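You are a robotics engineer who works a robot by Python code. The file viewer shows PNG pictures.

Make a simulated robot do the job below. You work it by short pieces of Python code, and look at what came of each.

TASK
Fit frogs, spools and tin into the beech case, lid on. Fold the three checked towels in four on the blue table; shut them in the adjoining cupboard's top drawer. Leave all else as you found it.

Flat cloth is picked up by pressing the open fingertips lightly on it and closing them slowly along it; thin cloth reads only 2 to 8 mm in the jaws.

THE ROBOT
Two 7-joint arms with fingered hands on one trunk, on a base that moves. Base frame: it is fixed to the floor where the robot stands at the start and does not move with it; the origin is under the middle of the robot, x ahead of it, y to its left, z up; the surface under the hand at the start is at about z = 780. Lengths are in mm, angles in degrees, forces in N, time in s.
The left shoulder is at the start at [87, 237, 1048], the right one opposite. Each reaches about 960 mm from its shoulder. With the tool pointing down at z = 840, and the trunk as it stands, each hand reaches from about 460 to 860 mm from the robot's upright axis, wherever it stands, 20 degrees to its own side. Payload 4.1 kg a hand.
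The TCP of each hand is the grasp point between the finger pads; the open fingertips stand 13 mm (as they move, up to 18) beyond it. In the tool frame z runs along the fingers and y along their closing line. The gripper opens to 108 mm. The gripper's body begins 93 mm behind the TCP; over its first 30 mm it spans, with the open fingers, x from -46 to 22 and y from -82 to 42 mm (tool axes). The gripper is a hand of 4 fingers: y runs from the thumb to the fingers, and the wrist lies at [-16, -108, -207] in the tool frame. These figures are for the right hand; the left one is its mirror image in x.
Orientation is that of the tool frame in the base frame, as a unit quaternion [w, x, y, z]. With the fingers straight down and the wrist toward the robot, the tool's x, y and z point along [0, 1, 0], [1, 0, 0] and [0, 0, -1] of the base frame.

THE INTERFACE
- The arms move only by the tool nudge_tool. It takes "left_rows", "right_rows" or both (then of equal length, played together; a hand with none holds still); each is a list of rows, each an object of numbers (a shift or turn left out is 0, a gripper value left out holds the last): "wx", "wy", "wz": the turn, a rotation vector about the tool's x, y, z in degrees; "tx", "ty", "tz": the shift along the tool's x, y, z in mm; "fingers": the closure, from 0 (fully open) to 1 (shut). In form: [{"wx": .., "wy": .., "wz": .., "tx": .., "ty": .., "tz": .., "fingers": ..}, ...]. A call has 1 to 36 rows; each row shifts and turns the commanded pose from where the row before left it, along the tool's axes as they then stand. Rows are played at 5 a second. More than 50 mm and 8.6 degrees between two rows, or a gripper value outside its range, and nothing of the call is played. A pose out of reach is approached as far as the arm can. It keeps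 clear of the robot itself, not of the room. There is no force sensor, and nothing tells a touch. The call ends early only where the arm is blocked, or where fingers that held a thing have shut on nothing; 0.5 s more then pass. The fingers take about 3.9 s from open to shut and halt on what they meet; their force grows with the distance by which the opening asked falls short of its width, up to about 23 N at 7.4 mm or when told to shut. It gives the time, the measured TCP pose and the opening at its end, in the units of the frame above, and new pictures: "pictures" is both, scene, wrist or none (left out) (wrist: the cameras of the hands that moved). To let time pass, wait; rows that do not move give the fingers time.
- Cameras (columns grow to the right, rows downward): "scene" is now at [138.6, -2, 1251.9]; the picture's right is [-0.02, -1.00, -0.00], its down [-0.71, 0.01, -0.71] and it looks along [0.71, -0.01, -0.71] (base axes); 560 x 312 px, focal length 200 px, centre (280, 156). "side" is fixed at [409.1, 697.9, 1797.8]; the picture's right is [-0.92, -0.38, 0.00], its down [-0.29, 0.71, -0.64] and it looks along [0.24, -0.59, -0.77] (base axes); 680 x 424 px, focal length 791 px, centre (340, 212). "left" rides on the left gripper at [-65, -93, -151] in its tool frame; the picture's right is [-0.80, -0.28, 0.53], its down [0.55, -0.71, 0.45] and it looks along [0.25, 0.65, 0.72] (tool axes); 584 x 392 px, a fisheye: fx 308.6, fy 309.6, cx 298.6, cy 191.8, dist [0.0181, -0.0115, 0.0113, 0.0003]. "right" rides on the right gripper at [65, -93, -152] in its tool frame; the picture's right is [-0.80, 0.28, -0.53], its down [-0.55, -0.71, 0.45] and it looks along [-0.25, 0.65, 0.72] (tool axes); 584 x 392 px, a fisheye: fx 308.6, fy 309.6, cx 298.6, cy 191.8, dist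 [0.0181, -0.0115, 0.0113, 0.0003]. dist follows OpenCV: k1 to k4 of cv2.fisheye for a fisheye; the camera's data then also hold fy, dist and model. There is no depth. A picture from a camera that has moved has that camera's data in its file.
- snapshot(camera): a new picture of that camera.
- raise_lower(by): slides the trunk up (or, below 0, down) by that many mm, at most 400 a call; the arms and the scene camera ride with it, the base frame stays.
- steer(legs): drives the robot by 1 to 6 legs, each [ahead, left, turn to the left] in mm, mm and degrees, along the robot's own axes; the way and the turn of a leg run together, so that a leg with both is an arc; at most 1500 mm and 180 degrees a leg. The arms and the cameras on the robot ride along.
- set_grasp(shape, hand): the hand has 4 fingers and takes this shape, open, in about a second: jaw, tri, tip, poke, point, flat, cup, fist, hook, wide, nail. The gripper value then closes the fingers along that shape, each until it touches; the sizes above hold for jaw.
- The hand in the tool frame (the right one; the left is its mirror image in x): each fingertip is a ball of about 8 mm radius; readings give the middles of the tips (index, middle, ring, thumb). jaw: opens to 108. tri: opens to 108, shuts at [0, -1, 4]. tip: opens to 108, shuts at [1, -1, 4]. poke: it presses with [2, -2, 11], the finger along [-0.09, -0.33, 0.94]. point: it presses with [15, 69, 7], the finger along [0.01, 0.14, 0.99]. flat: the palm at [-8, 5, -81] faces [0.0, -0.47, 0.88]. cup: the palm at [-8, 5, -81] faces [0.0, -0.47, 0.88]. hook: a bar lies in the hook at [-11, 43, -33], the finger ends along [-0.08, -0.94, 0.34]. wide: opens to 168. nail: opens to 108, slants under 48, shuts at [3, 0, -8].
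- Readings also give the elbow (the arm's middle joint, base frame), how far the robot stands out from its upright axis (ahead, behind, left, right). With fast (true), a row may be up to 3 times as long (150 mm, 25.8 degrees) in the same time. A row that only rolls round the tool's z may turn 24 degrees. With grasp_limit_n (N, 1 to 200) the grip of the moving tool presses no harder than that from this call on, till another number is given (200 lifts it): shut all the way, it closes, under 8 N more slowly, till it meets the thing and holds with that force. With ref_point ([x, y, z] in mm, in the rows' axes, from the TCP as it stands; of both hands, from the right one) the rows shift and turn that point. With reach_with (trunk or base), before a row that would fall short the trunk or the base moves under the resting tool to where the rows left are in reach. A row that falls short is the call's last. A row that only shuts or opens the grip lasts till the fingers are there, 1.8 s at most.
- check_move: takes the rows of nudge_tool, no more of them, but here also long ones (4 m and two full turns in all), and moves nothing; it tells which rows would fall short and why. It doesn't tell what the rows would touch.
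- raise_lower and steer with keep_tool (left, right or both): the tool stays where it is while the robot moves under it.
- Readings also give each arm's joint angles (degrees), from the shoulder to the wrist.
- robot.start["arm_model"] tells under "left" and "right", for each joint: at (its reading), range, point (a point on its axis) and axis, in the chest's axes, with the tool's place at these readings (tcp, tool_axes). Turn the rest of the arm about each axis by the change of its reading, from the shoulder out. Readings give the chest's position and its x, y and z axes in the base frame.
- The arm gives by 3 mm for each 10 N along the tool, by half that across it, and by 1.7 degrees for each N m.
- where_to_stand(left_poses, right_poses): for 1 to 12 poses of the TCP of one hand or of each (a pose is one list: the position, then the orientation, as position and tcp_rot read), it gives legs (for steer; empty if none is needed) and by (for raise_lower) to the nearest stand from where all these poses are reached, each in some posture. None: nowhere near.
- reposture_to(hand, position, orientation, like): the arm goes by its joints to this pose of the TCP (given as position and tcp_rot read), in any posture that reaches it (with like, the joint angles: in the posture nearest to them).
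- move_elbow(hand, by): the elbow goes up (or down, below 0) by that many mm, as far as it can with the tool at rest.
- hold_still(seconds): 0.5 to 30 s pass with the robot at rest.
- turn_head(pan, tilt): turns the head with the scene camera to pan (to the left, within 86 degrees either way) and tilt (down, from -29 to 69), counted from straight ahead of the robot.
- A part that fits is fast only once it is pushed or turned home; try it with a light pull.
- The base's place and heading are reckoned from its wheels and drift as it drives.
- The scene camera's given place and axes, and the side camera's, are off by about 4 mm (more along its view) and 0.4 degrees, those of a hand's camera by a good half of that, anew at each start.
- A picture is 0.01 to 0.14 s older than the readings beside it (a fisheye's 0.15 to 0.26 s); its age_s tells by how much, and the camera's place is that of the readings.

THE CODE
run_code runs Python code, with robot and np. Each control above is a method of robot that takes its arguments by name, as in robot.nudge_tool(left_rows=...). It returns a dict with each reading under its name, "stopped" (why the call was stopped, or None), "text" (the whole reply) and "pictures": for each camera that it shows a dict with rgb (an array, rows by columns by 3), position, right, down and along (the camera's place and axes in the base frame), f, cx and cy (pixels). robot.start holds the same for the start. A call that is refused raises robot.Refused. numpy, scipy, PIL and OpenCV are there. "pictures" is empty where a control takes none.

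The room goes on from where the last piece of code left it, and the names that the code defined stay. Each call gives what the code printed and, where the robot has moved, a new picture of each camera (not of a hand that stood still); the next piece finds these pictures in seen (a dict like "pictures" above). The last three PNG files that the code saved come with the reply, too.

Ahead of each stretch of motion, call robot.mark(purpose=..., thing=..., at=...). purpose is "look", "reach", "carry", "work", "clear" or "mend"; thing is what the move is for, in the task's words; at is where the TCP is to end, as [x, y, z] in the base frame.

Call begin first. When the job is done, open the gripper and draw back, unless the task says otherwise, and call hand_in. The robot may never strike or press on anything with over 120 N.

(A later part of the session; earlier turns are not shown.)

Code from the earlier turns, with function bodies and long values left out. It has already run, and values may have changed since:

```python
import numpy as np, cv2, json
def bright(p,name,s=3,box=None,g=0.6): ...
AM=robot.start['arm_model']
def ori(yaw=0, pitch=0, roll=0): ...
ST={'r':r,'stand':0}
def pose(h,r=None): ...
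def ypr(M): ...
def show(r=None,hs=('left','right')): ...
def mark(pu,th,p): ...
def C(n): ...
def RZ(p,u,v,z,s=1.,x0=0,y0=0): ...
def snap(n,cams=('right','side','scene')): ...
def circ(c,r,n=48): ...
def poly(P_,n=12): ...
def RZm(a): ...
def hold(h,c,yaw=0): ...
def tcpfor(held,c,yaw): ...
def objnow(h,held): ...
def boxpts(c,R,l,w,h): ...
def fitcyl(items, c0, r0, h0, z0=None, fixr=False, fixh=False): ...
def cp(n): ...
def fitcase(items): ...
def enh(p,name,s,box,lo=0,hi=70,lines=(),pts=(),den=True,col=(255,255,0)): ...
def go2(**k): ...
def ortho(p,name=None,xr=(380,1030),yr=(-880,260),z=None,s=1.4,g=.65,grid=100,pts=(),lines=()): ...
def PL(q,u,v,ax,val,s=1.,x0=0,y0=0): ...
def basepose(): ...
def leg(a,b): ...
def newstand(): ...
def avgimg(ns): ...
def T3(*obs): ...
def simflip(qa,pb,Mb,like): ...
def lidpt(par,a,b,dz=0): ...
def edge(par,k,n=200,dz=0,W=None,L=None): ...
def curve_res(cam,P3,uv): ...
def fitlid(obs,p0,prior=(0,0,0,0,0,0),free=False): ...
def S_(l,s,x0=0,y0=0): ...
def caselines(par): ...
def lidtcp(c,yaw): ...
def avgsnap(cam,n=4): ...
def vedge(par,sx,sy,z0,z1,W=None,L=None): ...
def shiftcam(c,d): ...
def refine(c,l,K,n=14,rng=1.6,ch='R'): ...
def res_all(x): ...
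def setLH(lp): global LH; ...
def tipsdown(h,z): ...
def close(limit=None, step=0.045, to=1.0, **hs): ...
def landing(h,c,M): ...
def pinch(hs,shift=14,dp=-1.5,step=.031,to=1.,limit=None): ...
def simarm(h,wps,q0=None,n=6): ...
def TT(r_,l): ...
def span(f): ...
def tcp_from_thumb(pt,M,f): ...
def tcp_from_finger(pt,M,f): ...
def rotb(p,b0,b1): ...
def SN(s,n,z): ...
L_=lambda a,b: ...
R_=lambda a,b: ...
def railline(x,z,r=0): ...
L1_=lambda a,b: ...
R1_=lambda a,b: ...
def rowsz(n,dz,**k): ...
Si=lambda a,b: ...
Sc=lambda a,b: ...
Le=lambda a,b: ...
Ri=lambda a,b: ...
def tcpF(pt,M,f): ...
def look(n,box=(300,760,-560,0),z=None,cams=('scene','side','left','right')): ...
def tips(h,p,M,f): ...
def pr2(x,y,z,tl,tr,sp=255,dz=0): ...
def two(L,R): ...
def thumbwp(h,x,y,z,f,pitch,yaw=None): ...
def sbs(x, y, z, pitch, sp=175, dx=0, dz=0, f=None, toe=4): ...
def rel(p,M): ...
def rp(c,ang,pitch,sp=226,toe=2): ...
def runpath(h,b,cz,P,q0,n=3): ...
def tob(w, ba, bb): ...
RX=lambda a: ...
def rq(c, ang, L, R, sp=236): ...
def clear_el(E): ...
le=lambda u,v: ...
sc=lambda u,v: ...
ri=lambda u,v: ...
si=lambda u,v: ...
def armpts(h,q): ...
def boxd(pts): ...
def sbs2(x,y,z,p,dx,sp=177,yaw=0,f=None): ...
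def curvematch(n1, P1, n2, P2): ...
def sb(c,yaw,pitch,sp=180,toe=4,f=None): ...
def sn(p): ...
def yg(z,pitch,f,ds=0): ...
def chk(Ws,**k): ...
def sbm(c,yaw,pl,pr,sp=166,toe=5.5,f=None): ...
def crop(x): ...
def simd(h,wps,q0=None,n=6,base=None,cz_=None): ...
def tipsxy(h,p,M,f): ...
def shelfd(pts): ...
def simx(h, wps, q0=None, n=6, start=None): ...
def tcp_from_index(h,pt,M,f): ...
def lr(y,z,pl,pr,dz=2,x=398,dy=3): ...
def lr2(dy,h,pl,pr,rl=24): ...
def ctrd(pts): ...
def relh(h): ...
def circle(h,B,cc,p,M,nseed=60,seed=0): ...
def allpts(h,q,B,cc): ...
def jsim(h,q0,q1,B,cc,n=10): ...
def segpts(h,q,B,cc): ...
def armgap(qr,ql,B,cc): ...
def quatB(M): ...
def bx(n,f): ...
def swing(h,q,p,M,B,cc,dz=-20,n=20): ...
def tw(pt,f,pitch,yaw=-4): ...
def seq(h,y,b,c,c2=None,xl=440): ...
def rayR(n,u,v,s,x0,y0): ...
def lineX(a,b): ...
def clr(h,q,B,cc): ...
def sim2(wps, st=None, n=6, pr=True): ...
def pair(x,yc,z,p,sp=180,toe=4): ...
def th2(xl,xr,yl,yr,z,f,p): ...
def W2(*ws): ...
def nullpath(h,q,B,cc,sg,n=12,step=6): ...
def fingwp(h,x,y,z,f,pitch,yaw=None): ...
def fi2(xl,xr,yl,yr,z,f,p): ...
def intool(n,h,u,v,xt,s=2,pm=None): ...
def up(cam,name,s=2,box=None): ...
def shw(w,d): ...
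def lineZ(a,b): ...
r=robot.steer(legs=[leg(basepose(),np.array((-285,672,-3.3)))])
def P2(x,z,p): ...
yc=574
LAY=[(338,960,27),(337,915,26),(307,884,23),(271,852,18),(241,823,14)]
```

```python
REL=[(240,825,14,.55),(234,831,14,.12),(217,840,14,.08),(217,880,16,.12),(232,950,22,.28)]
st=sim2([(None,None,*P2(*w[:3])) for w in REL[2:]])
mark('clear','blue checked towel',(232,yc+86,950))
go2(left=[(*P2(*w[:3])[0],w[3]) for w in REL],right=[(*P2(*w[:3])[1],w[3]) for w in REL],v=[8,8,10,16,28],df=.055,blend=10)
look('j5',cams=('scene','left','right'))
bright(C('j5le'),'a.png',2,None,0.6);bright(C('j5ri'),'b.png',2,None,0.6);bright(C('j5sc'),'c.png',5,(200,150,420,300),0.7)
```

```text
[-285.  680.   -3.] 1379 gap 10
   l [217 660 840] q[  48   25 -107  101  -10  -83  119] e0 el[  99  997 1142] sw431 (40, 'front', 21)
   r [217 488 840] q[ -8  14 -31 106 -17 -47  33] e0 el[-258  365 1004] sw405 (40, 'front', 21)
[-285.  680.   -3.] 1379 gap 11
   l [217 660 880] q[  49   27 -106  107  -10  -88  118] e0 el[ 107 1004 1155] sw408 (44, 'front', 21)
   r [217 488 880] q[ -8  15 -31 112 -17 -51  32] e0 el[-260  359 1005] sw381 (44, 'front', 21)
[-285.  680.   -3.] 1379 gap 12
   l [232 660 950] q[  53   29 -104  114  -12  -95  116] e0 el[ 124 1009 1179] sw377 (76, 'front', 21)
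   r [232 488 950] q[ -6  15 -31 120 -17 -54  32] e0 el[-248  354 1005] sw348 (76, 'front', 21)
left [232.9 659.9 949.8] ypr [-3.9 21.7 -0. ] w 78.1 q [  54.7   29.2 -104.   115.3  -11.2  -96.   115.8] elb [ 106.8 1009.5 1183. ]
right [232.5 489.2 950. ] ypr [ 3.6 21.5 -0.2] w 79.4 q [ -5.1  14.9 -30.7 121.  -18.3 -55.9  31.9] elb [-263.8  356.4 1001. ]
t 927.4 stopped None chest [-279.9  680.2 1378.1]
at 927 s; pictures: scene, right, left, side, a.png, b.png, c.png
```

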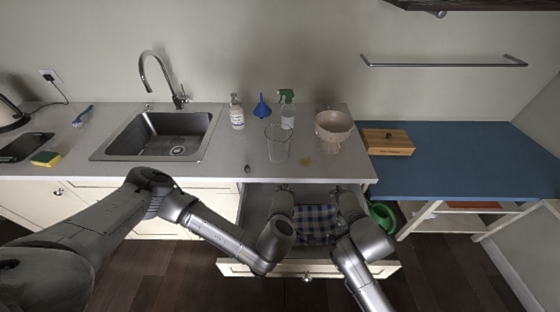

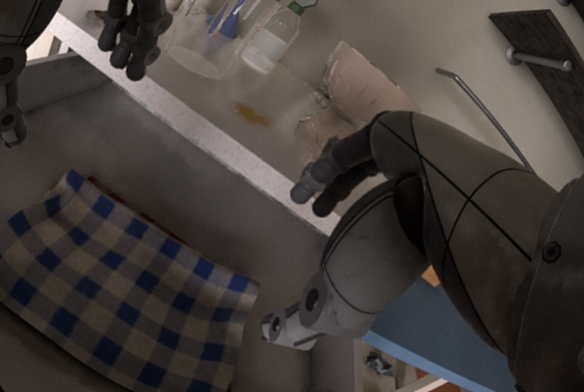

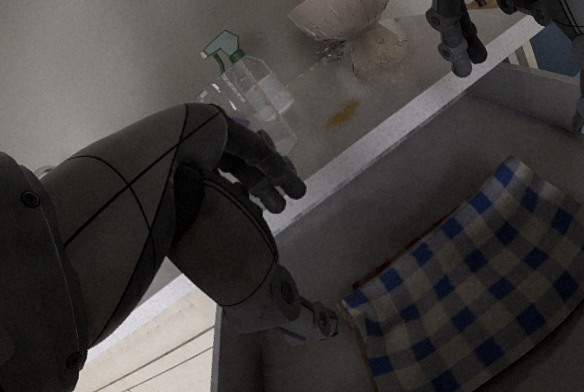

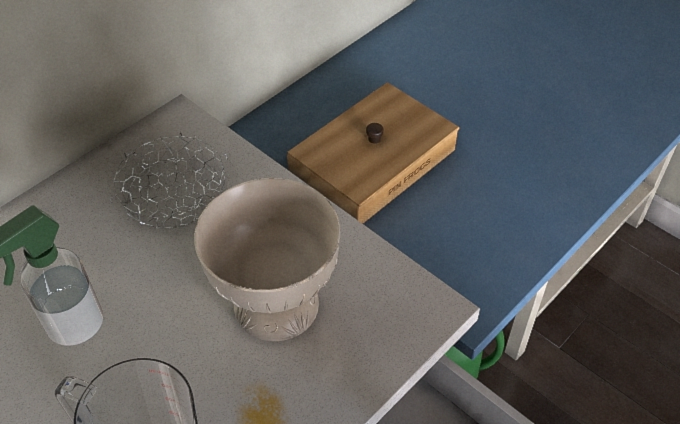

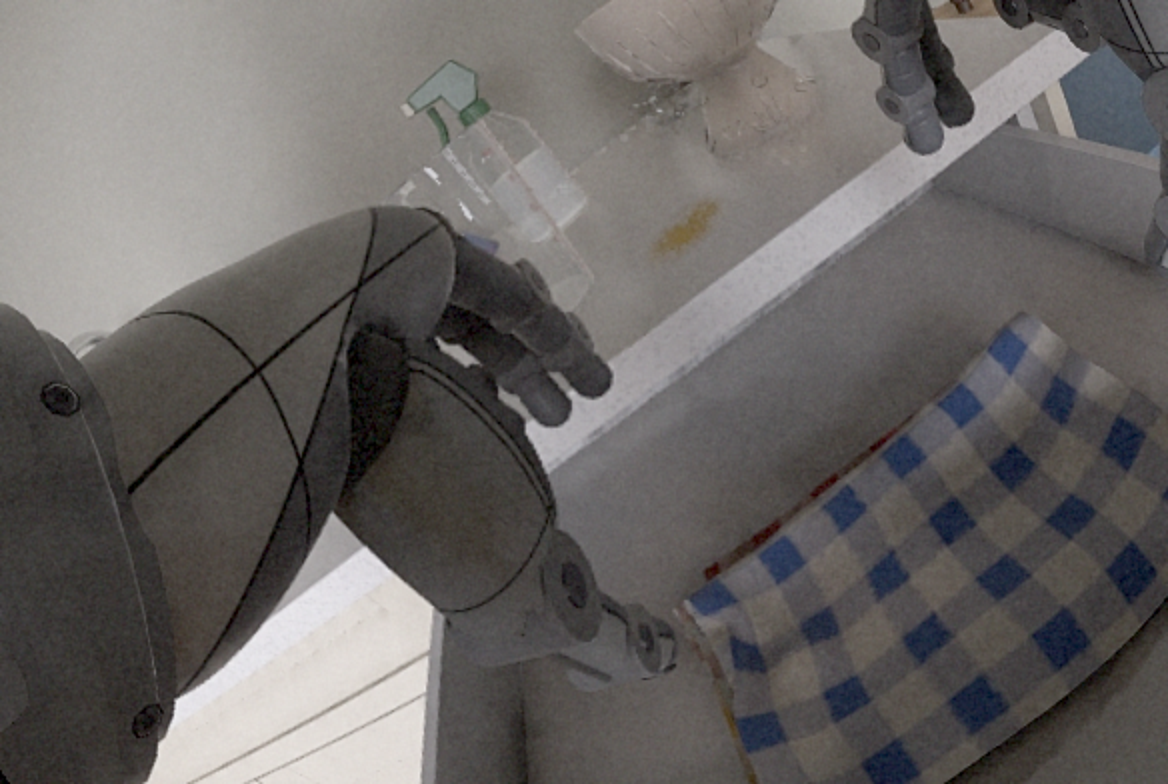

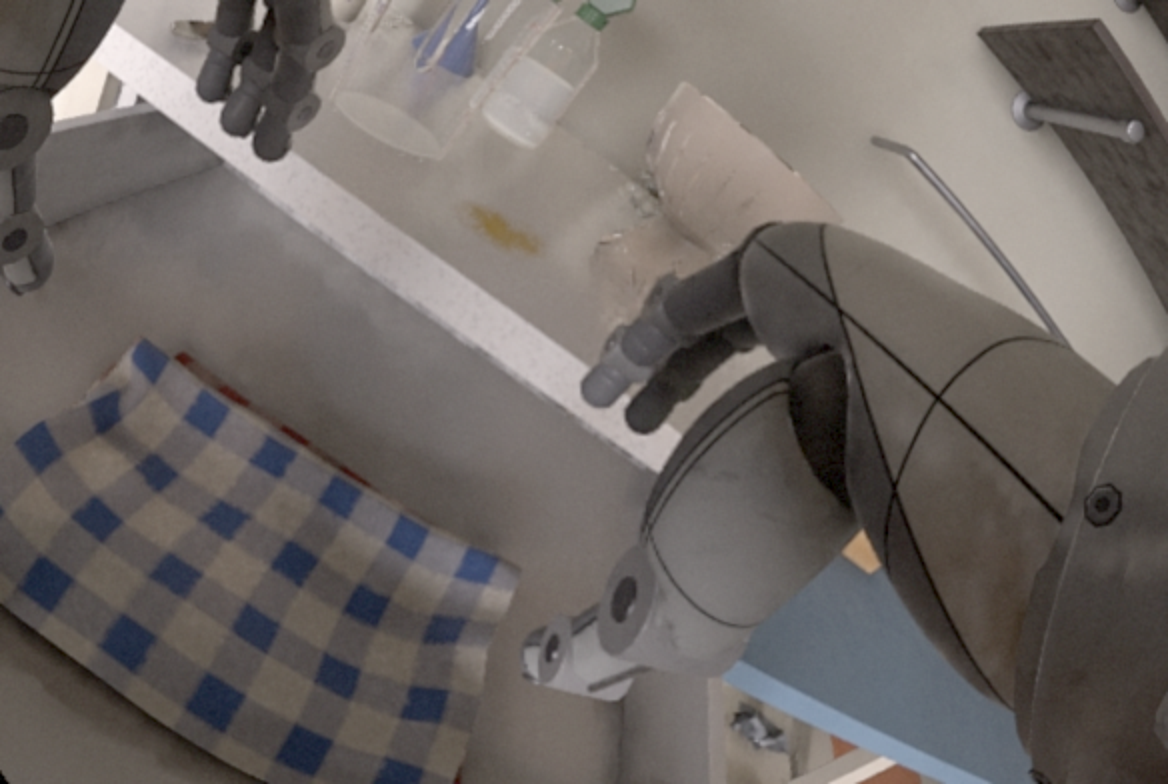

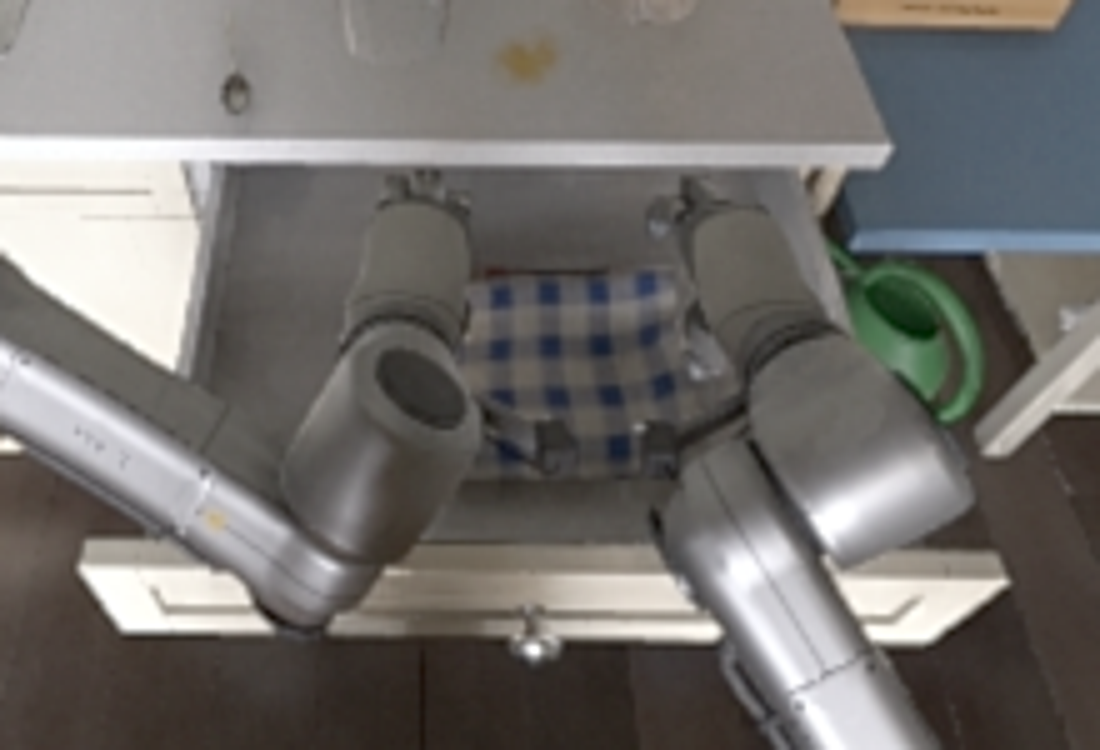

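```python
R1=[(478,566),(405,535),(340,497),(272,458),(205,412),(150,360)];L1=[(1008,348),(960,405),(903,457),(845,508),(782,560),(712,598)]
R2=[(440,630),(365,605),(293,562),(224,520),(155,472),(103,412)];L2=[(1058,400),(1012,466),(950,520),(886,572),(820,624),(745,657)]
R3=[(425,703),(337,675),(253,628),(174,575),(97,521),(38,447)];L3=[(1124,443),(1072,516),(1000,577),(926,638),(845,697),(760,730)]
R4=[(305,748),(214,702),(127,643),(46,585)];L4=[(1132,572),(1059,640),(976,703),(889,765)]
for R_,L_ in((R1,L1),(R2,L2),(R3,L3),(R4,L4)):
    print([T3(('j5ri',*a,2,0,0),('j5le',*b,2,0,0))[0].round().astype(int).tolist() for a,b in zip(R_,L_)])
print('knob',RZ(C('j5sc'),535,645,808,5,200,150),'front top',RZ(C('j5sc'),530,545,880,5,200,150),RZ(C('j5sc'),530,570,880,5,200,150))
print({k:v for k,v in ST['r'].items() if k not in('text','pictures')})
```

```text
[[300, 482, 834], [294, 521, 830], [299, 558, 820], [293, 596, 821], [285, 636, 825], [284, 674, 830]]
[[257, 486, 829], [258, 520, 813], [257, 559, 810], [256, 597, 806], [249, 635, 812], [250, 672, 820]]
[[222, 479, 821], [218, 517, 812], [218, 557, 807], [216, 598, 806], [214, 641, 803], [210, 676, 823]]
[[180, 516, 812], [178, 555, 808], [176, 595, 809], [175, 636, 805]]
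knob [ 43.9 590.6 808. ] front top [ 84.3 597.8 880. ] [ 69.2 598.8 880. ]
{'stopped': None, 'time': 927.4, 'left_position': [448.3, 537.3, 949.8], 'left_tcp_rot': [0.158, 0.825, 0.533, 0.102], 'left_grip_width': 78.1, 'left_shape': 'jaw', 'left_fingertips': [[-8.6, 46.8, 4.3], [9.8, 46.2, 4.3], [28.4, 48.2, 0.0], [4.2, -47.6, 3.2]], 'left_joint angles': [54.7, 29.2, -104.0, 115.3, -11.2, -96.0, 115.8], 'left_elbow': [452.0, 909.0, 1183.0], 'right_position': [388.5, 377.5, 950.0], 'right_tcp_rot': [0.151, 0.789, 0.586, 0.11], 'right_grip_width': 79.4, 'right_shape': 'tri', 'right_fingertips': [[8.4, 45.9, 3.8], [-9.6, 46.7, 4.0], [-26.7, -8.6, -60.6], [-5.0, -47.3, 3.0]], 'right_joint angles': [-5.1, 14.9, -30.7, 121.0, -18.3, -55.9, 31.9], 'right_elbow': [-123.0, 426.0, 1001.0], "left joints allow a turn about the tool's z of": [240.0, -40.0], "right joints allow a turn about the tool's z of": [20.0, -320.0], 'trunk travel left (down, up)': [-883.0, 57.0], 'robot x, y, heading': [-47.8, 748.0, -23.7], 'stands out': [610.0, 290.0, 420.0, 400.0], 'chest position': [-25.3, 735.1, 1378.1], 'chest axes': [[0.9155, -0.402, -0.0196], [0.402, 0.9156, 0.0002], [0.0179, -0.0081, 0.9998]], 'head pan, tilt': [5.0, 44.0]}
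at 927 s; pictures: none, as the robot has not moved
```

```python
Lp=(np.array([215,850,1110.]),ori(-4,32,0))
for yaw,p0,y0 in ((20,25,520),(30,30,520),(10,30,510)):
    print('-----',yaw,p0,y0)
    R1_=(np.array([110,495,965.]),ori(yaw*.6,24,0)); R2_=(np.array([22,y0,950.]),ori(yaw,p0,0))
    st=sim2([(None,None,((np.array([220,760,1040.]),ori(-4,27,0))),R1_),(None,None,Lp,R2_),(None,1238,None,None),(None,None,None,(np.array([60,y0,805.]),ori(yaw,p0+5,0))),(None,None,None,(np.array([250,y0,805.]),ori(yaw*.5,52,0))),(None,None,None,(np.array([428,y0,800.]),ori(4,64,0)))])
print(allpts('right',np.array(ST['r']['right_joint angles']),np.array(basepose()),1378)[2].round())
print([ (np.round(x)) for x in AM['right']['range']] if 'range' in AM['right'] else AM['right'].keys())
```

```text
----- 20 25 520
[-285.  680.   -3.] 1378 gap 156
   l [ 220  760 1040] q[  56   46 -106  134  -19  -99  114] e0 el[ 113 1108 1243] sw287 (137, 'front', 21)
   r [110 495 965] q[-23  24 -36 135 -20 -46  29] e0 el[-370  317 1041] sw282 (120, 'front', 21)
[-285.  680.   -3.] 1378 gap 236
   l [ 221  848 1103] q[  0  31 -40 141 -30 -73  51] e11 el[-165 1094 1040] sw246 (207, 'front', 8)
   r [ 22 520 950] q[-36  28 -40 136 -25 -32  26] e0 el[-454  308 1091] sw270 (134, 'front', 21)
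[-285.  680.   -3.] 1238 gap 236
   l [221 848 963] q[  0  31 -40 141 -30 -73  51] e0 el[-165 1094  900] sw246 (112, 'front', 21)
   r [ 22 520 810] q[-36  28 -40 136 -25 -32  26] e0 el[-454  308  951] sw270 (44, 'front', 22)
[-285.  680.   -3.] 1238 gap 238
   l [221 848 963] q[  0  31 -40 141 -30 -73  51] e0 el[-165 1094  900] sw246 (112, 'front', 21)
   r [ 60 520 805] q[-33  26 -37 131 -24 -26  27] e0 el[-433  316  933] sw294 (13, 'front', 22)
[-285.  680.   -3.] 1238 gap 256
   l [221 848 963] q[  0  31 -40 141 -30 -73  51] e0 el[-165 1094  900] sw246 (112, 'front', 21)
   r [250 520 805] q[-17  -1 -19 103 -27   0  21] e0 el[-308  465  863] sw407 (-48, 'front', 18)
[-285.  680.   -3.] 1238 gap 249
   l [221 848 963] q[  0  31 -40 141 -30 -73  51] e0 el[-165 1094  900] sw246 (112, 'front', 21)
   r [428 520 800] q[ 11 -15   3  69 -19  22   4] e0 el[-126  531  880] sw523 (-50, 'front', 17)
----- 30 30 520
[-285.  680.   -3.] 1378 gap 156
   l [ 220  760 1040] q[  56   46 -106  134  -19  -99  114] e0 el[ 113 1108 1243] sw287 (137, 'front', 21)
   r [110 495 965] q[-21  29 -36 136 -13 -44  27] e0 el[-358  281 1052] sw285 (120, 'front', 21)
[-285.  680.   -3.] 1378 gap 241
   l [ 221  848 1103] q[  0  31 -40 141 -30 -73  51] e11 el[-165 1094 1040] sw246 (207, 'front', 8)
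   r [ 22 520 950] q[-35  36 -39 135 -16 -20  22] e0 el[-440  258 1108] sw286 (132, 'front', 21)
[-285.  680.   -3.] 1238 gap 241
   l [221 848 963] q[  0  31 -40 141 -30 -73  51] e0 el[-165 1094  900] sw246 (112, 'front', 21)
   r [ 22 520 810] q[-35  36 -39 135 -16 -20  22] e0 el[-440  258  968] sw286 (46, 'front', 22)
[-285.  680.   -3.] 1238 gap 244
   l [221 848 963] q[  0  31 -40 141 -30 -73  51] e0 el[-165 1094  900] sw246 (112, 'front', 21)
   r [ 60 520 805] q[-31  33 -37 130 -14 -14  22] e0 el[-417  266  948] sw311 (14, 'front', 22)
[-285.  680.   -3.] 1238 gap 260
   l [221 848 963] q[  0  31 -40 141 -30 -73  51] e0 el[-165 1094  900] sw246 (112, 'front', 21)
   r [250 520 805] q[-15   6 -22 105 -16  -1  16] e0 el[-303  419  862] sw409 (-48, 'front', 18)
[-285.  680.   -3.] 1238 gap 255
   l [221 848 963] q[  0  31 -40 141 -30 -73  51] e0 el[-165 1094  900] sw246 (112, 'front', 21)
   r [428 520 800] q[ 10 -13  -1  71 -11  20  -2] e0 el[-129  521  876] sw524 (-50, 'front', 17)
----- 10 30 510
[-285.  680.   -3.] 1378 gap 155
   l [ 220  760 1040] q[  56   46 -106  134  -19  -99  114] e0 el[ 113 1108 1243] sw287 (137, 'front', 21)
   r [110 495 965] q[-25  18 -36 134 -27 -48  31] e0 el[-378  352 1034] sw281 (119, 'front', 21)
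[-285.  680.   -3.] 1378 gap 246
   l [ 221  848 1103] q[  0  31 -40 141 -30 -73  51] e11 el[-165 1094 1040] sw246 (207, 'front', 8)
   r [ 22 510 950] q[-44  17 -35 132 -38 -22  32] e0 el[-495  388 1098] sw281 (134, 'front', 21)
[-285.  680.   -3.] 1238 gap 246
   l [221 848 963] q[  0  31 -40 141 -30 -73  51] e0 el[-165 1094  900] sw246 (112, 'front', 21)
   r [ 22 510 810] q[-44  17 -35 132 -38 -22  32] e0 el[-495  388  958] sw281 (54, 'front', 22)
[-285.  680.   -3.] 1238 gap 247
   l [221 848 963] q[  0  31 -40 141 -30 -73  51] e0 el[-165 1094  900] sw246 (112, 'front', 21)
   r [ 60 510 805] q[-40  13 -32 127 -37 -16  33] e0 el[-470  403  936] sw303 (23, 'front', 22)
[-285.  680.   -3.] 1238 gap 262
   l [221 848 963] q[  0  31 -40 141 -30 -73  51] e0 el[-165 1094  900] sw246 (112, 'front', 21)
   r [250 510 805] q[-18  -8 -15 102 -37   3  27] e0 el[-310  504  868] sw406 (-48, 'front', 18)
[-285.  680.   -3.] 1238 gap 249
   l [221 848 963] q[  0  31 -40 141 -30 -73  51] e0 el[-165 1094  900] sw246 (112, 'front', 21)
   r [428 510 800] q[ 11 -15   7  68 -27  24  10] e0 el[-122  534  881] sw522 (-50, 'front', 17)
[[-225.  511. 1379.]
 [-231.  438. 1379.]
 [-242.  409. 1268.]
 [-241.  355. 1004.]
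 [-144.  407. 1009.]
 [  59.  463. 1112.]
 [ 106.  466. 1084.]]
[array([-66., 170.]), array([-23., 147.]), array([-147.,  147.]), array([  2., 144.]), array([-164.,  164.]), array([-115.,  115.]), array([-172.,  172.])]
at 927 s; pictures: none, as the robot has not moved
```

```python
for Lp in [(np.array([240,1010,1000.]),ori(8,25,0)),(np.array([290,830,1065.]),ori(-4,25,0))]:
  for yaw,p0,y0 in ((22,52,520),(30,45,520)):
    print('-----',Lp[0],yaw,p0,y0)
    L0=pose('left')
    L1=((L0[0]+Lp[0])/2,ori(0,24,0))
    R1_=(np.array([125,495,955.]),ori(yaw*.6,36,0)); R2_=(np.array([25,y0,925.]),ori(yaw,p0,0))
    st=sim2([(None,None,L1,R1_),(None,None,Lp,R2_),(None,1263,None,None),(None,None,None,(np.array([60,y0,808.]),ori(yaw,p0+2,0))),(None,None,None,(np.array([250,y0,805.]),ori(yaw*.6,58,0))),(None,None,None,(np.array([428,y0,800.]),ori(6,62,0)))])
```

```text
----- [ 240. 1010. 1000.] 22 52 520
[-285.  680.   -3.] 1378 gap 208
   l [236 835 975] q[  51   55 -109  126  -22  -88  121] e0 el[  76 1160 1250] sw317 (129, 'front', 21)
   r [125 495 955] q[-28  19 -31 126 -26 -23  31] e0 el[-399  348 1044] sw316 (101, 'front', 21)
[-285.  680.   -3.] 1378 gap 374
   l [ 240 1010 1000] q[  49   79 -110  127  -29  -72  131] e0 el[ -17 1256 1346] sw309 (149, 'front', 21)
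   r [ 25 520 925] q[-44  14 -26 114 -25  22  20] e0 el[-492  402 1094] sw366 (100, 'front', 21)
[-285.  680.   -3.] 1263 gap 374
   l [ 240 1010  885] q[  49   79 -110  127  -29  -72  131] e0 el[ -17 1256 1231] sw309 (88, 'front', 20)
   r [ 25 520 810] q[-44  14 -26 114 -25  22  20] e0 el[-492  402  979] sw366 (73, 'front', 22)
[-285.  680.   -3.] 1263 gap 369
   l [ 240 1010  885] q[  49   79 -110  127  -29  -72  131] e0 el[ -17 1256 1231] sw309 (88, 'front', 20)
   r [ 60 520 808] q[-39  13 -25 111 -24  21  21] e0 el[-463  400  956] sw378 (40, 'front', 22)
[-285.  680.   -3.] 1263 gap 367
   l [ 240 1010  885] q[  49   79 -110  127  -29  -72  131] e0 el[ -17 1256 1231] sw309 (88, 'front', 20)
   r [250 520 805] q[-16  -1 -17  95 -22  15  17] e0 el[-302  460  887] sw440 (-48, 'front', 18)
[-285.  680.   -3.] 1263 gap 355
   l [ 240 1010  885] q[  49   79 -110  127  -29  -72  131] e0 el[ -17 1256 1231] sw309 (88, 'front', 20)
   r [428 520 800] q[ 11 -12   0  66 -15  22   3] e0 el[-122  512  901] sw533 (-50, 'front', 17)
----- [ 240. 1010. 1000.] 30 45 520
[-285.  680.   -3.] 1378 gap 210
   l [236 835 975] q[  51   55 -109  126  -22  -88  121] e0 el[  76 1160 1250] sw317 (129, 'front', 21)
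   r [125 495 955] q[-26  24 -32 126 -21 -21  29] e0 el[-389  314 1050] sw319 (100, 'front', 21)
[-285.  680.   -3.] 1378 gap 371
   l [ 240 1010 1000] q[  49   79 -110  127  -29  -72  131] e0 el[ -17 1256 1346] sw309 (149, 'front', 21)
   r [ 25 520 925] q[-39  27 -32 119 -21  10  23] e0 el[-468  313 1100] sw347 (100, 'front', 21)
[-285.  680.   -3.] 1263 gap 371
   l [ 240 1010  885] q[  49   79 -110  127  -29  -72  131] e0 el[ -17 1256 1231] sw309 (88, 'front', 20)
   r [ 25 520 810] q[-39  27 -32 119 -21  10  23] e0 el[-468  313  984] sw347 (60, 'front', 22)
[-285.  680.   -3.] 1263 gap 367
   l [ 240 1010  885] q[  49   79 -110  127  -29  -72  131] e0 el[ -17 1256 1231] sw309 (88, 'front', 20)
   r [ 60 520 808] q[-34  26 -31 117 -20  11  23] e0 el[-439  312  964] sw361 (27, 'front', 22)
[-285.  680.   -3.] 1263 gap 371
   l [ 240 1010  885] q[  49   79 -110  127  -29  -72  131] e0 el[ -17 1256 1231] sw309 (88, 'front', 20)
   r [250 520 805] q[-14   6 -21  96 -16  14  17] e0 el[-296  416  886] sw443 (-48, 'front', 18)
[-285.  680.   -3.] 1263 gap 359
   l [ 240 1010  885] q[  49   79 -110  127  -29  -72  131] e0 el[ -17 1256 1231] sw309 (88, 'front', 20)
   r [428 520 800] q[ 11 -11  -2  67 -10  21   0] e0 el[-124  507  900] sw534 (-50, 'front', 17)
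----- [ 290.  830. 1065.] 22 52 520
[-285.  680.   -3.] 1378 gap 128
   l [ 261  745 1007] q[  56   43 -102  125  -11  -95  116] e0 el[ 122 1085 1232] sw334 (136, 'front', 21)
   r [125 495 955] q[-28  19 -31 126 -26 -23  31] e0 el[-399  348 1044] sw316 (101, 'front', 21)
[-285.  680.   -3.] 1378 gap 278
   l [ 290  830 1065] q[  60   62 -102  132  -13  -80  114] e0 el[  85 1177 1315] sw303 (195, 'front', 21)
   r [ 25 520 925] q[-44  14 -26 114 -25  22  20] e0 el[-492  402 1094] sw366 (100, 'front', 21)
[-285.  680.   -3.] 1263 gap 278
   l [290 830 950] q[  60   62 -102  132  -13  -80  114] e0 el[  85 1177 1200] sw303 (139, 'sideL', 21)
   r [ 25 520 810] q[-44  14 -26 114 -25  22  20] e0 el[-492  402  979] sw366 (73, 'front', 22)
[-285.  680.   -3.] 1263 gap 268
   l [290 830 950] q[  60   62 -102  132  -13  -80  114] e0 el[  85 1177 1200] sw303 (139, 'sideL', 21)
   r [ 60 520 808] q[-39  13 -25 111 -24  21  21] e0 el[-463  400  956] sw378 (40, 'front', 22)
[-285.  680.   -3.] 1263 gap 250
   l [290 830 950] q[  60   62 -102  132  -13  -80  114] e0 el[  85 1177 1200] sw303 (139, 'sideL', 21)
   r [250 520 805] q[-16  -1 -17  95 -22  15  17] e0 el[-302  460  887] sw440 (-48, 'front', 18)
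[-285.  680.   -3.] 1263 gap 247
   l [290 830 950] q[  60   62 -102  132  -13  -80  114] e0 el[  85 1177 1200] sw303 (139, 'sideL', 21)
   r [428 520 800] q[ 11 -12   0  66 -15  22   3] e0 el[-122  512  901] sw533 (-50, 'front', 17)
----- [ 290.  830. 1065.] 30 45 520
[-285.  680.   -3.] 1378 gap 130
   l [ 261  745 1007] q[  56   43 -102  125  -11  -95  116] e0 el[ 122 1085 1232] sw334 (136, 'front', 21)
   r [125 495 955] q[-26  24 -32 126 -21 -21  29] e0 el[-389  314 1050] sw319 (100, 'front', 21)
[-285.  680.   -3.] 1378 gap 272
   l [ 290  830 1065] q[  60   62 -102  132  -13  -80  114] e0 el[  85 1177 1315] sw303 (195, 'front', 21)
   r [ 25 520 925] q[-39  27 -32 119 -21  10  23] e0 el[-468  313 1100] sw347 (100, 'front', 21)
[-285.  680.   -3.] 1263 gap 272
   l [290 830 950] q[  60   62 -102  132  -13  -80  114] e0 el[  85 1177 1200] sw303 (139, 'sideL', 21)
   r [ 25 520 810] q[-39  27 -32 119 -21  10  23] e0 el[-468  313  984] sw347 (60, 'front', 22)
[-285.  680.   -3.] 1263 gap 263
   l [290 830 950] q[  60   62 -102  132  -13  -80  114] e0 el[  85 1177 1200] sw303 (139, 'sideL', 21)
   r [ 60 520 808] q[-34  26 -31 117 -20  11  23] e0 el[-439  312  964] sw361 (27, 'front', 22)
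[-285.  680.   -3.] 1263 gap 254
   l [290 830 950] q[  60   62 -102  132  -13  -80  114] e0 el[  85 1177 1200] sw303 (139, 'sideL', 21)
   r [250 520 805] q[-14   6 -21  96 -16  14  17] e0 el[-296  416  886] sw443 (-48, 'front', 18)
[-285.  680.   -3.] 1263 gap 247
   l [290 830 950] q[  60   62 -102  132  -13  -80  114] e0 el[  85 1177 1200] sw303 (139, 'sideL', 21)
   r [428 520 800] q[ 11 -11  -2  67 -10  21   0] e0 el[-124  507  900] sw534 (-50, 'front', 17)
at 927 s; pictures: none, as the robot has not moved
```

```python
L0=pose('left');Lp=(np.array([285,820,1065.]),ori(-4,25,0))
mark('reach',"cupboard's top drawer",(25,520,810))
go2(left=[((L0[0]+Lp[0])/2,ori(-4,24,0)),Lp],right=[((125,495,958),ori(13,36,0),.65),((25,520,927),ori(22,52,0),1)],v=26,w=6,df=.06,blend=40)
look('j6',cams=('scene','right'))
bright(C('j6ri'),'b.png',2,None,0.6);bright(C('j6sc'),'c.png',4,(170,130,450,312),0.7)
```

```text
left [ 285.1  820.2 1065.5] ypr [-4.3 24.9 -0.1] w 80.0 q [  60.9   60.5 -101.6  132.8  -12.5  -82.1  113.6] elb [  69.9 1171.9 1314. ]
right [ 25.7 520.4 926.8] ypr [22.1 52.4  0.1] w 0.0 q [-43.6  13.7 -25.4 114.2 -25.8  22.6  20.6] elb [-511.   404.2 1090. ]
t 931.6 stopped None chest [-281.5  681.3 1379.5]
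at 932 s; pictures: scene, right, left, side, b.png, c.png
```

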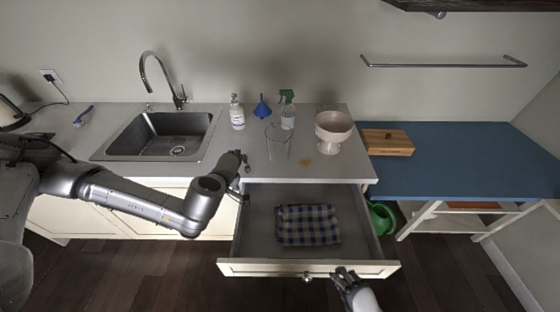

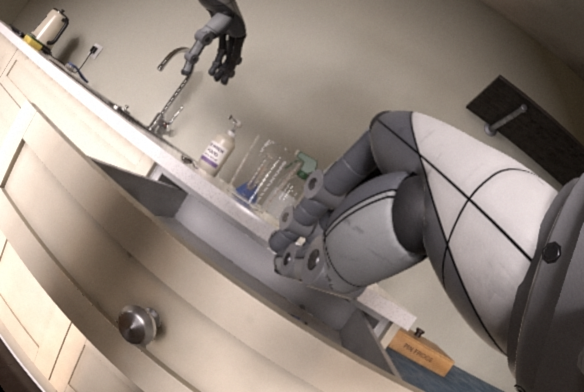

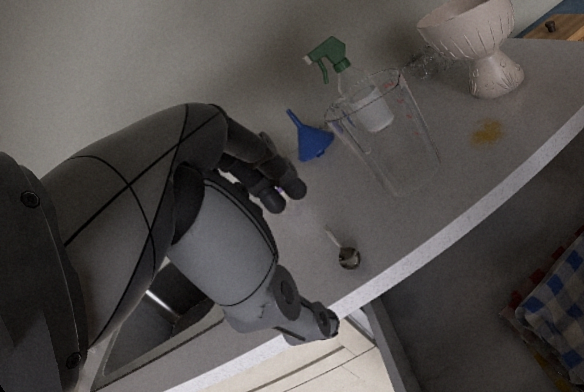

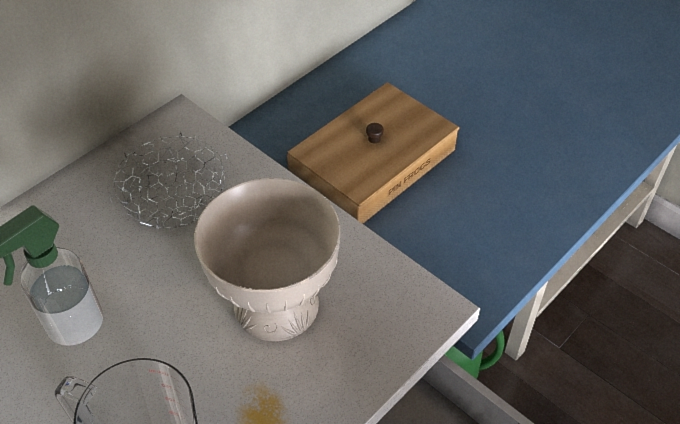

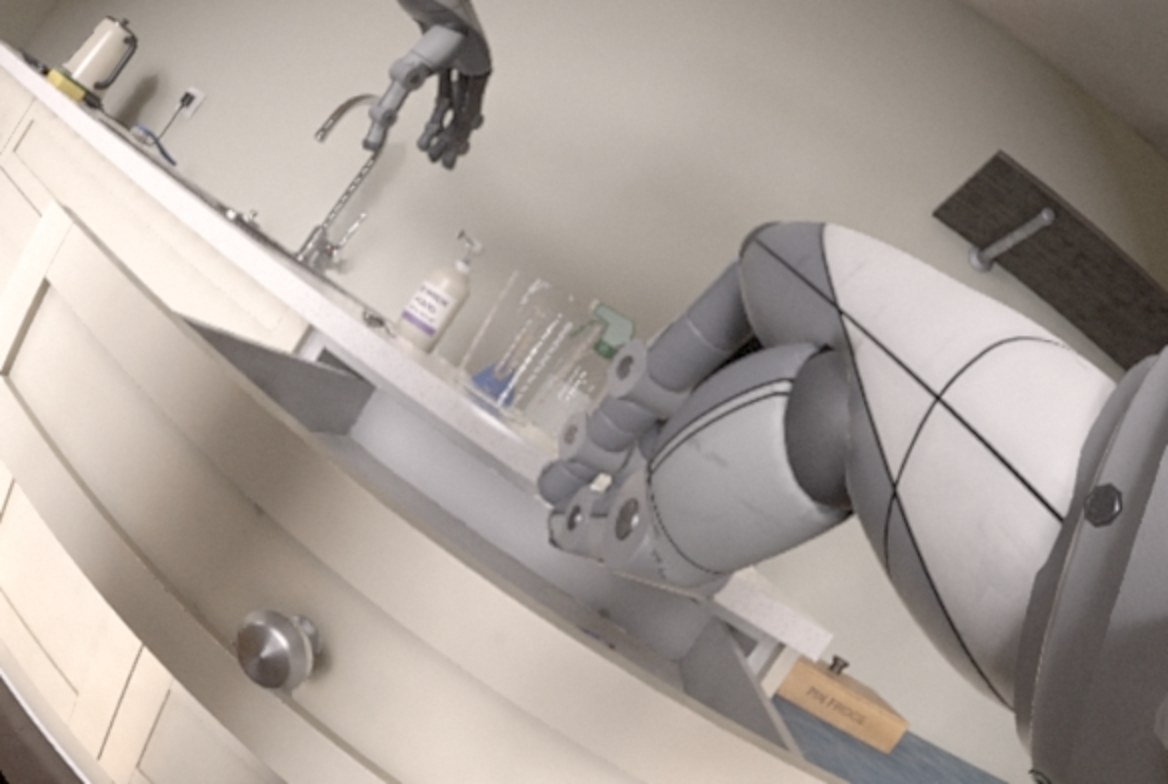

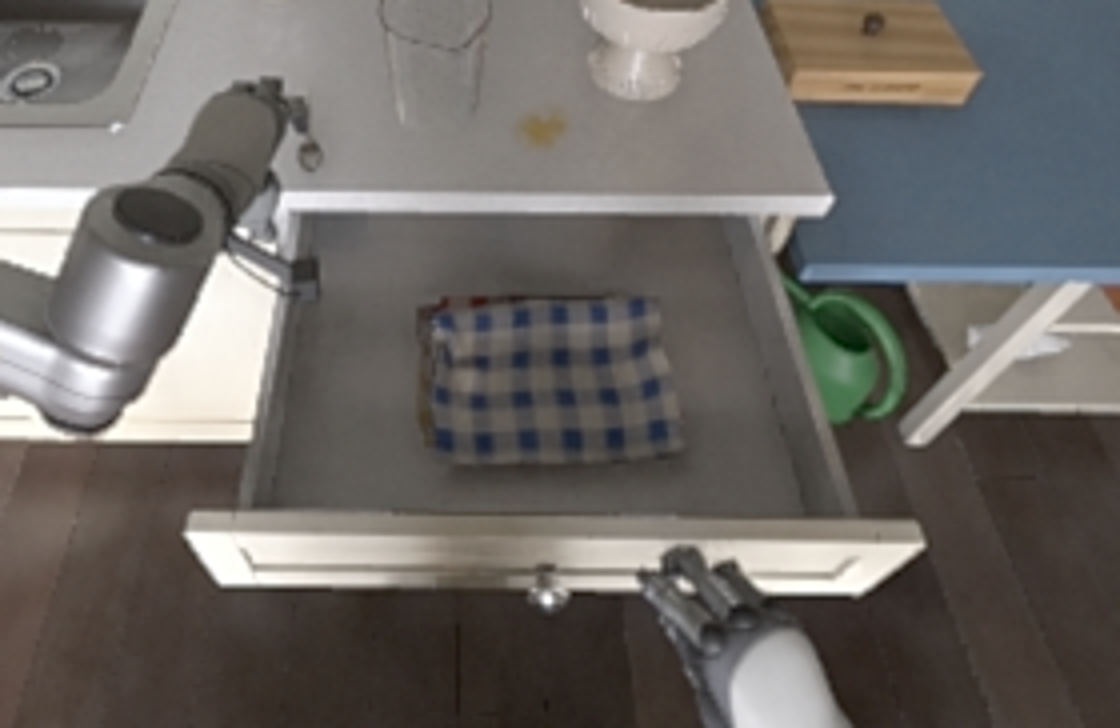

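```python
look('j6',cams=('scene','left','right'))
bright(C('j6le'),'a.png',8,(470,210,584,392),0.5)
ortho(C('j6sc'),'b.png',xr=(120,400),yr=(400,760),z=810,s=3,grid=50)
bright(C('j5le'),'c.png',5,(320,250,480,392),0.5)
print('knob',T3(('j6ri',272,648,2,0,0),('j6sc',548,597,4,170,130)))
print('top-left front corner',T3(('j6ri',53,203,2,0,0),('j6sc',185,530,4,170,130)))
print('panel corners',T3(('j6ri',45,278,2,0,0),('j6sc',238,550,4,170,130)))
```

```text
knob (array([ 42.9, 591. , 806.9]), [0.0, 0.0])
top-left front corner (array([ 68.1, 892.3, 874.4]), [0.5, 0.5])
panel corners (array([ 64.9, 853.7, 839.1]), [1.4, 1.4])
at 932 s; pictures: a.png, b.png, c.png
```

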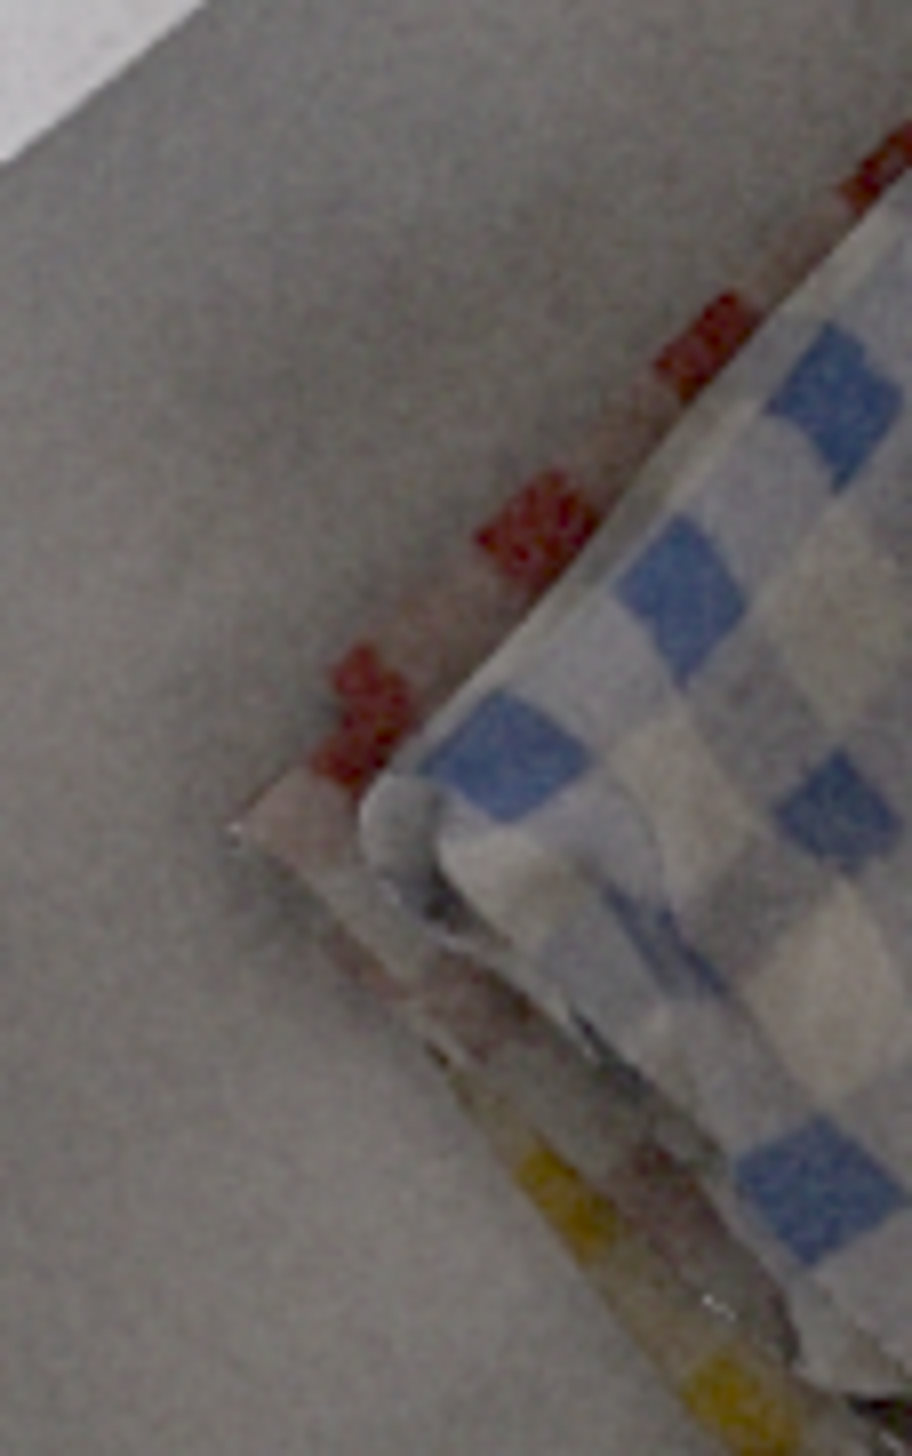

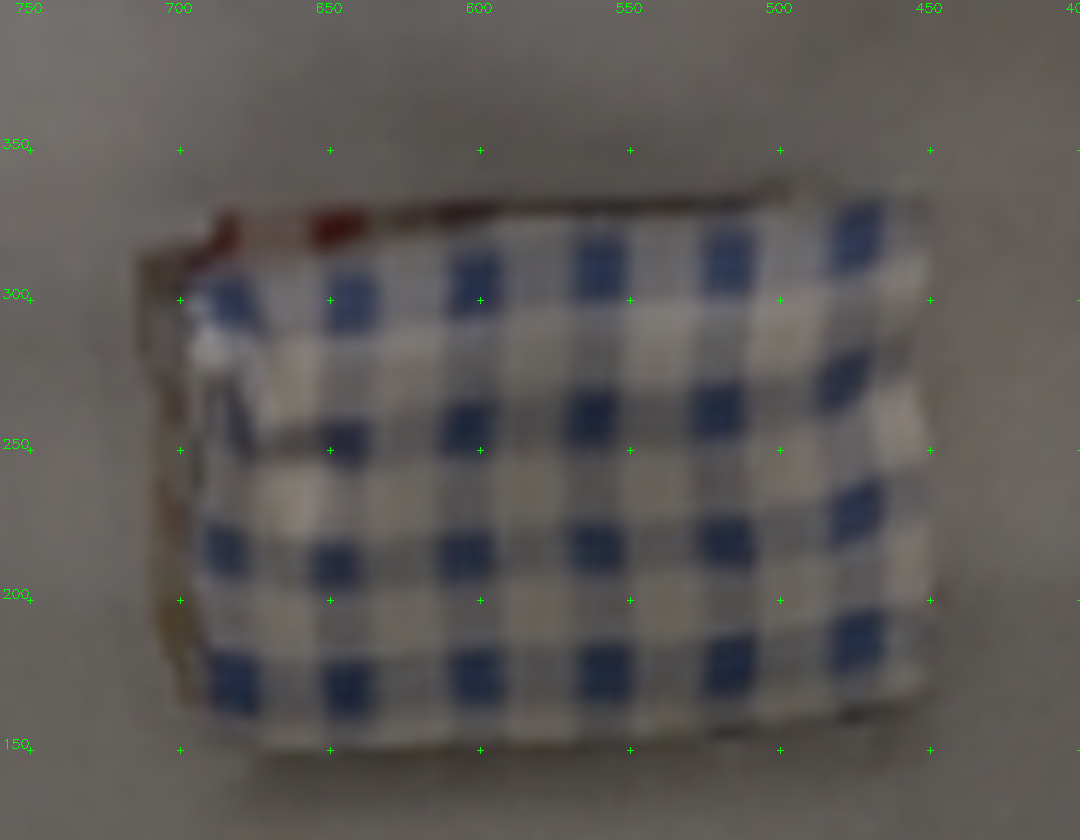

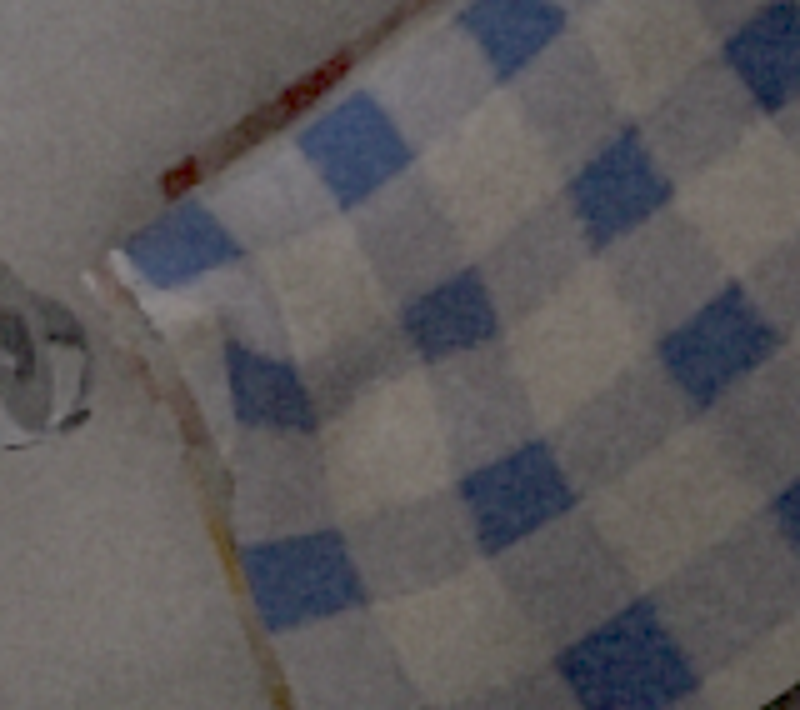

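```python
mark('reach',"cupboard's top drawer",(25,520,803))
r=robot.raise_lower(by=-124);ST['r']=r;show()
mark('work',"cupboard's top drawer",(410,520,800))
go2(right=[((50,520,801),ori(21,57,0)),((75,520,801),ori(20,58,0)),((250,520,801),ori(13,61,0)),((408,520,800),ori(6,64,0))],v=[10,7,18,16],blend=8)
look('j7',cams=('scene','left','right','side'))
bright(C('j7ri'),'b.png',2,None,0.7);bright(C('j7sc'),'c.png',4,(170,110,450,292),0.9);bright(C('j7le'),'a.png',2,None,0.7)
```

```text
left [284.7 819.4 942.4] ypr [-4.2 25.  -0.1] w 80.0 q [  61.5   60.5 -101.8  132.7  -12.1  -82.   113.8] elb [  71.5 1170.3 1192. ]
right [ 25.3 520.6 802.6] ypr [22.1 52.4  0.1] w 0.0 q [-43.5  13.5 -25.2 114.2 -26.5  22.4  21.3] elb [-510.   404.6  964. ]
t 933.7 stopped None chest [-284.   681.3 1254.4]
right [407.7 519.3 797.5] ypr [ 6.4 64.  -0.2] w 0.0 q [  7.5  -1.8 -14.8  79.4  26.6  17.1 -27.2] elb [-168.8  456.8  877. ]
t 940.0 stopped None chest [-281.8  681.7 1254.5]
at 940 s; pictures: scene, right, left, side, b.png, c.png, a.png
```

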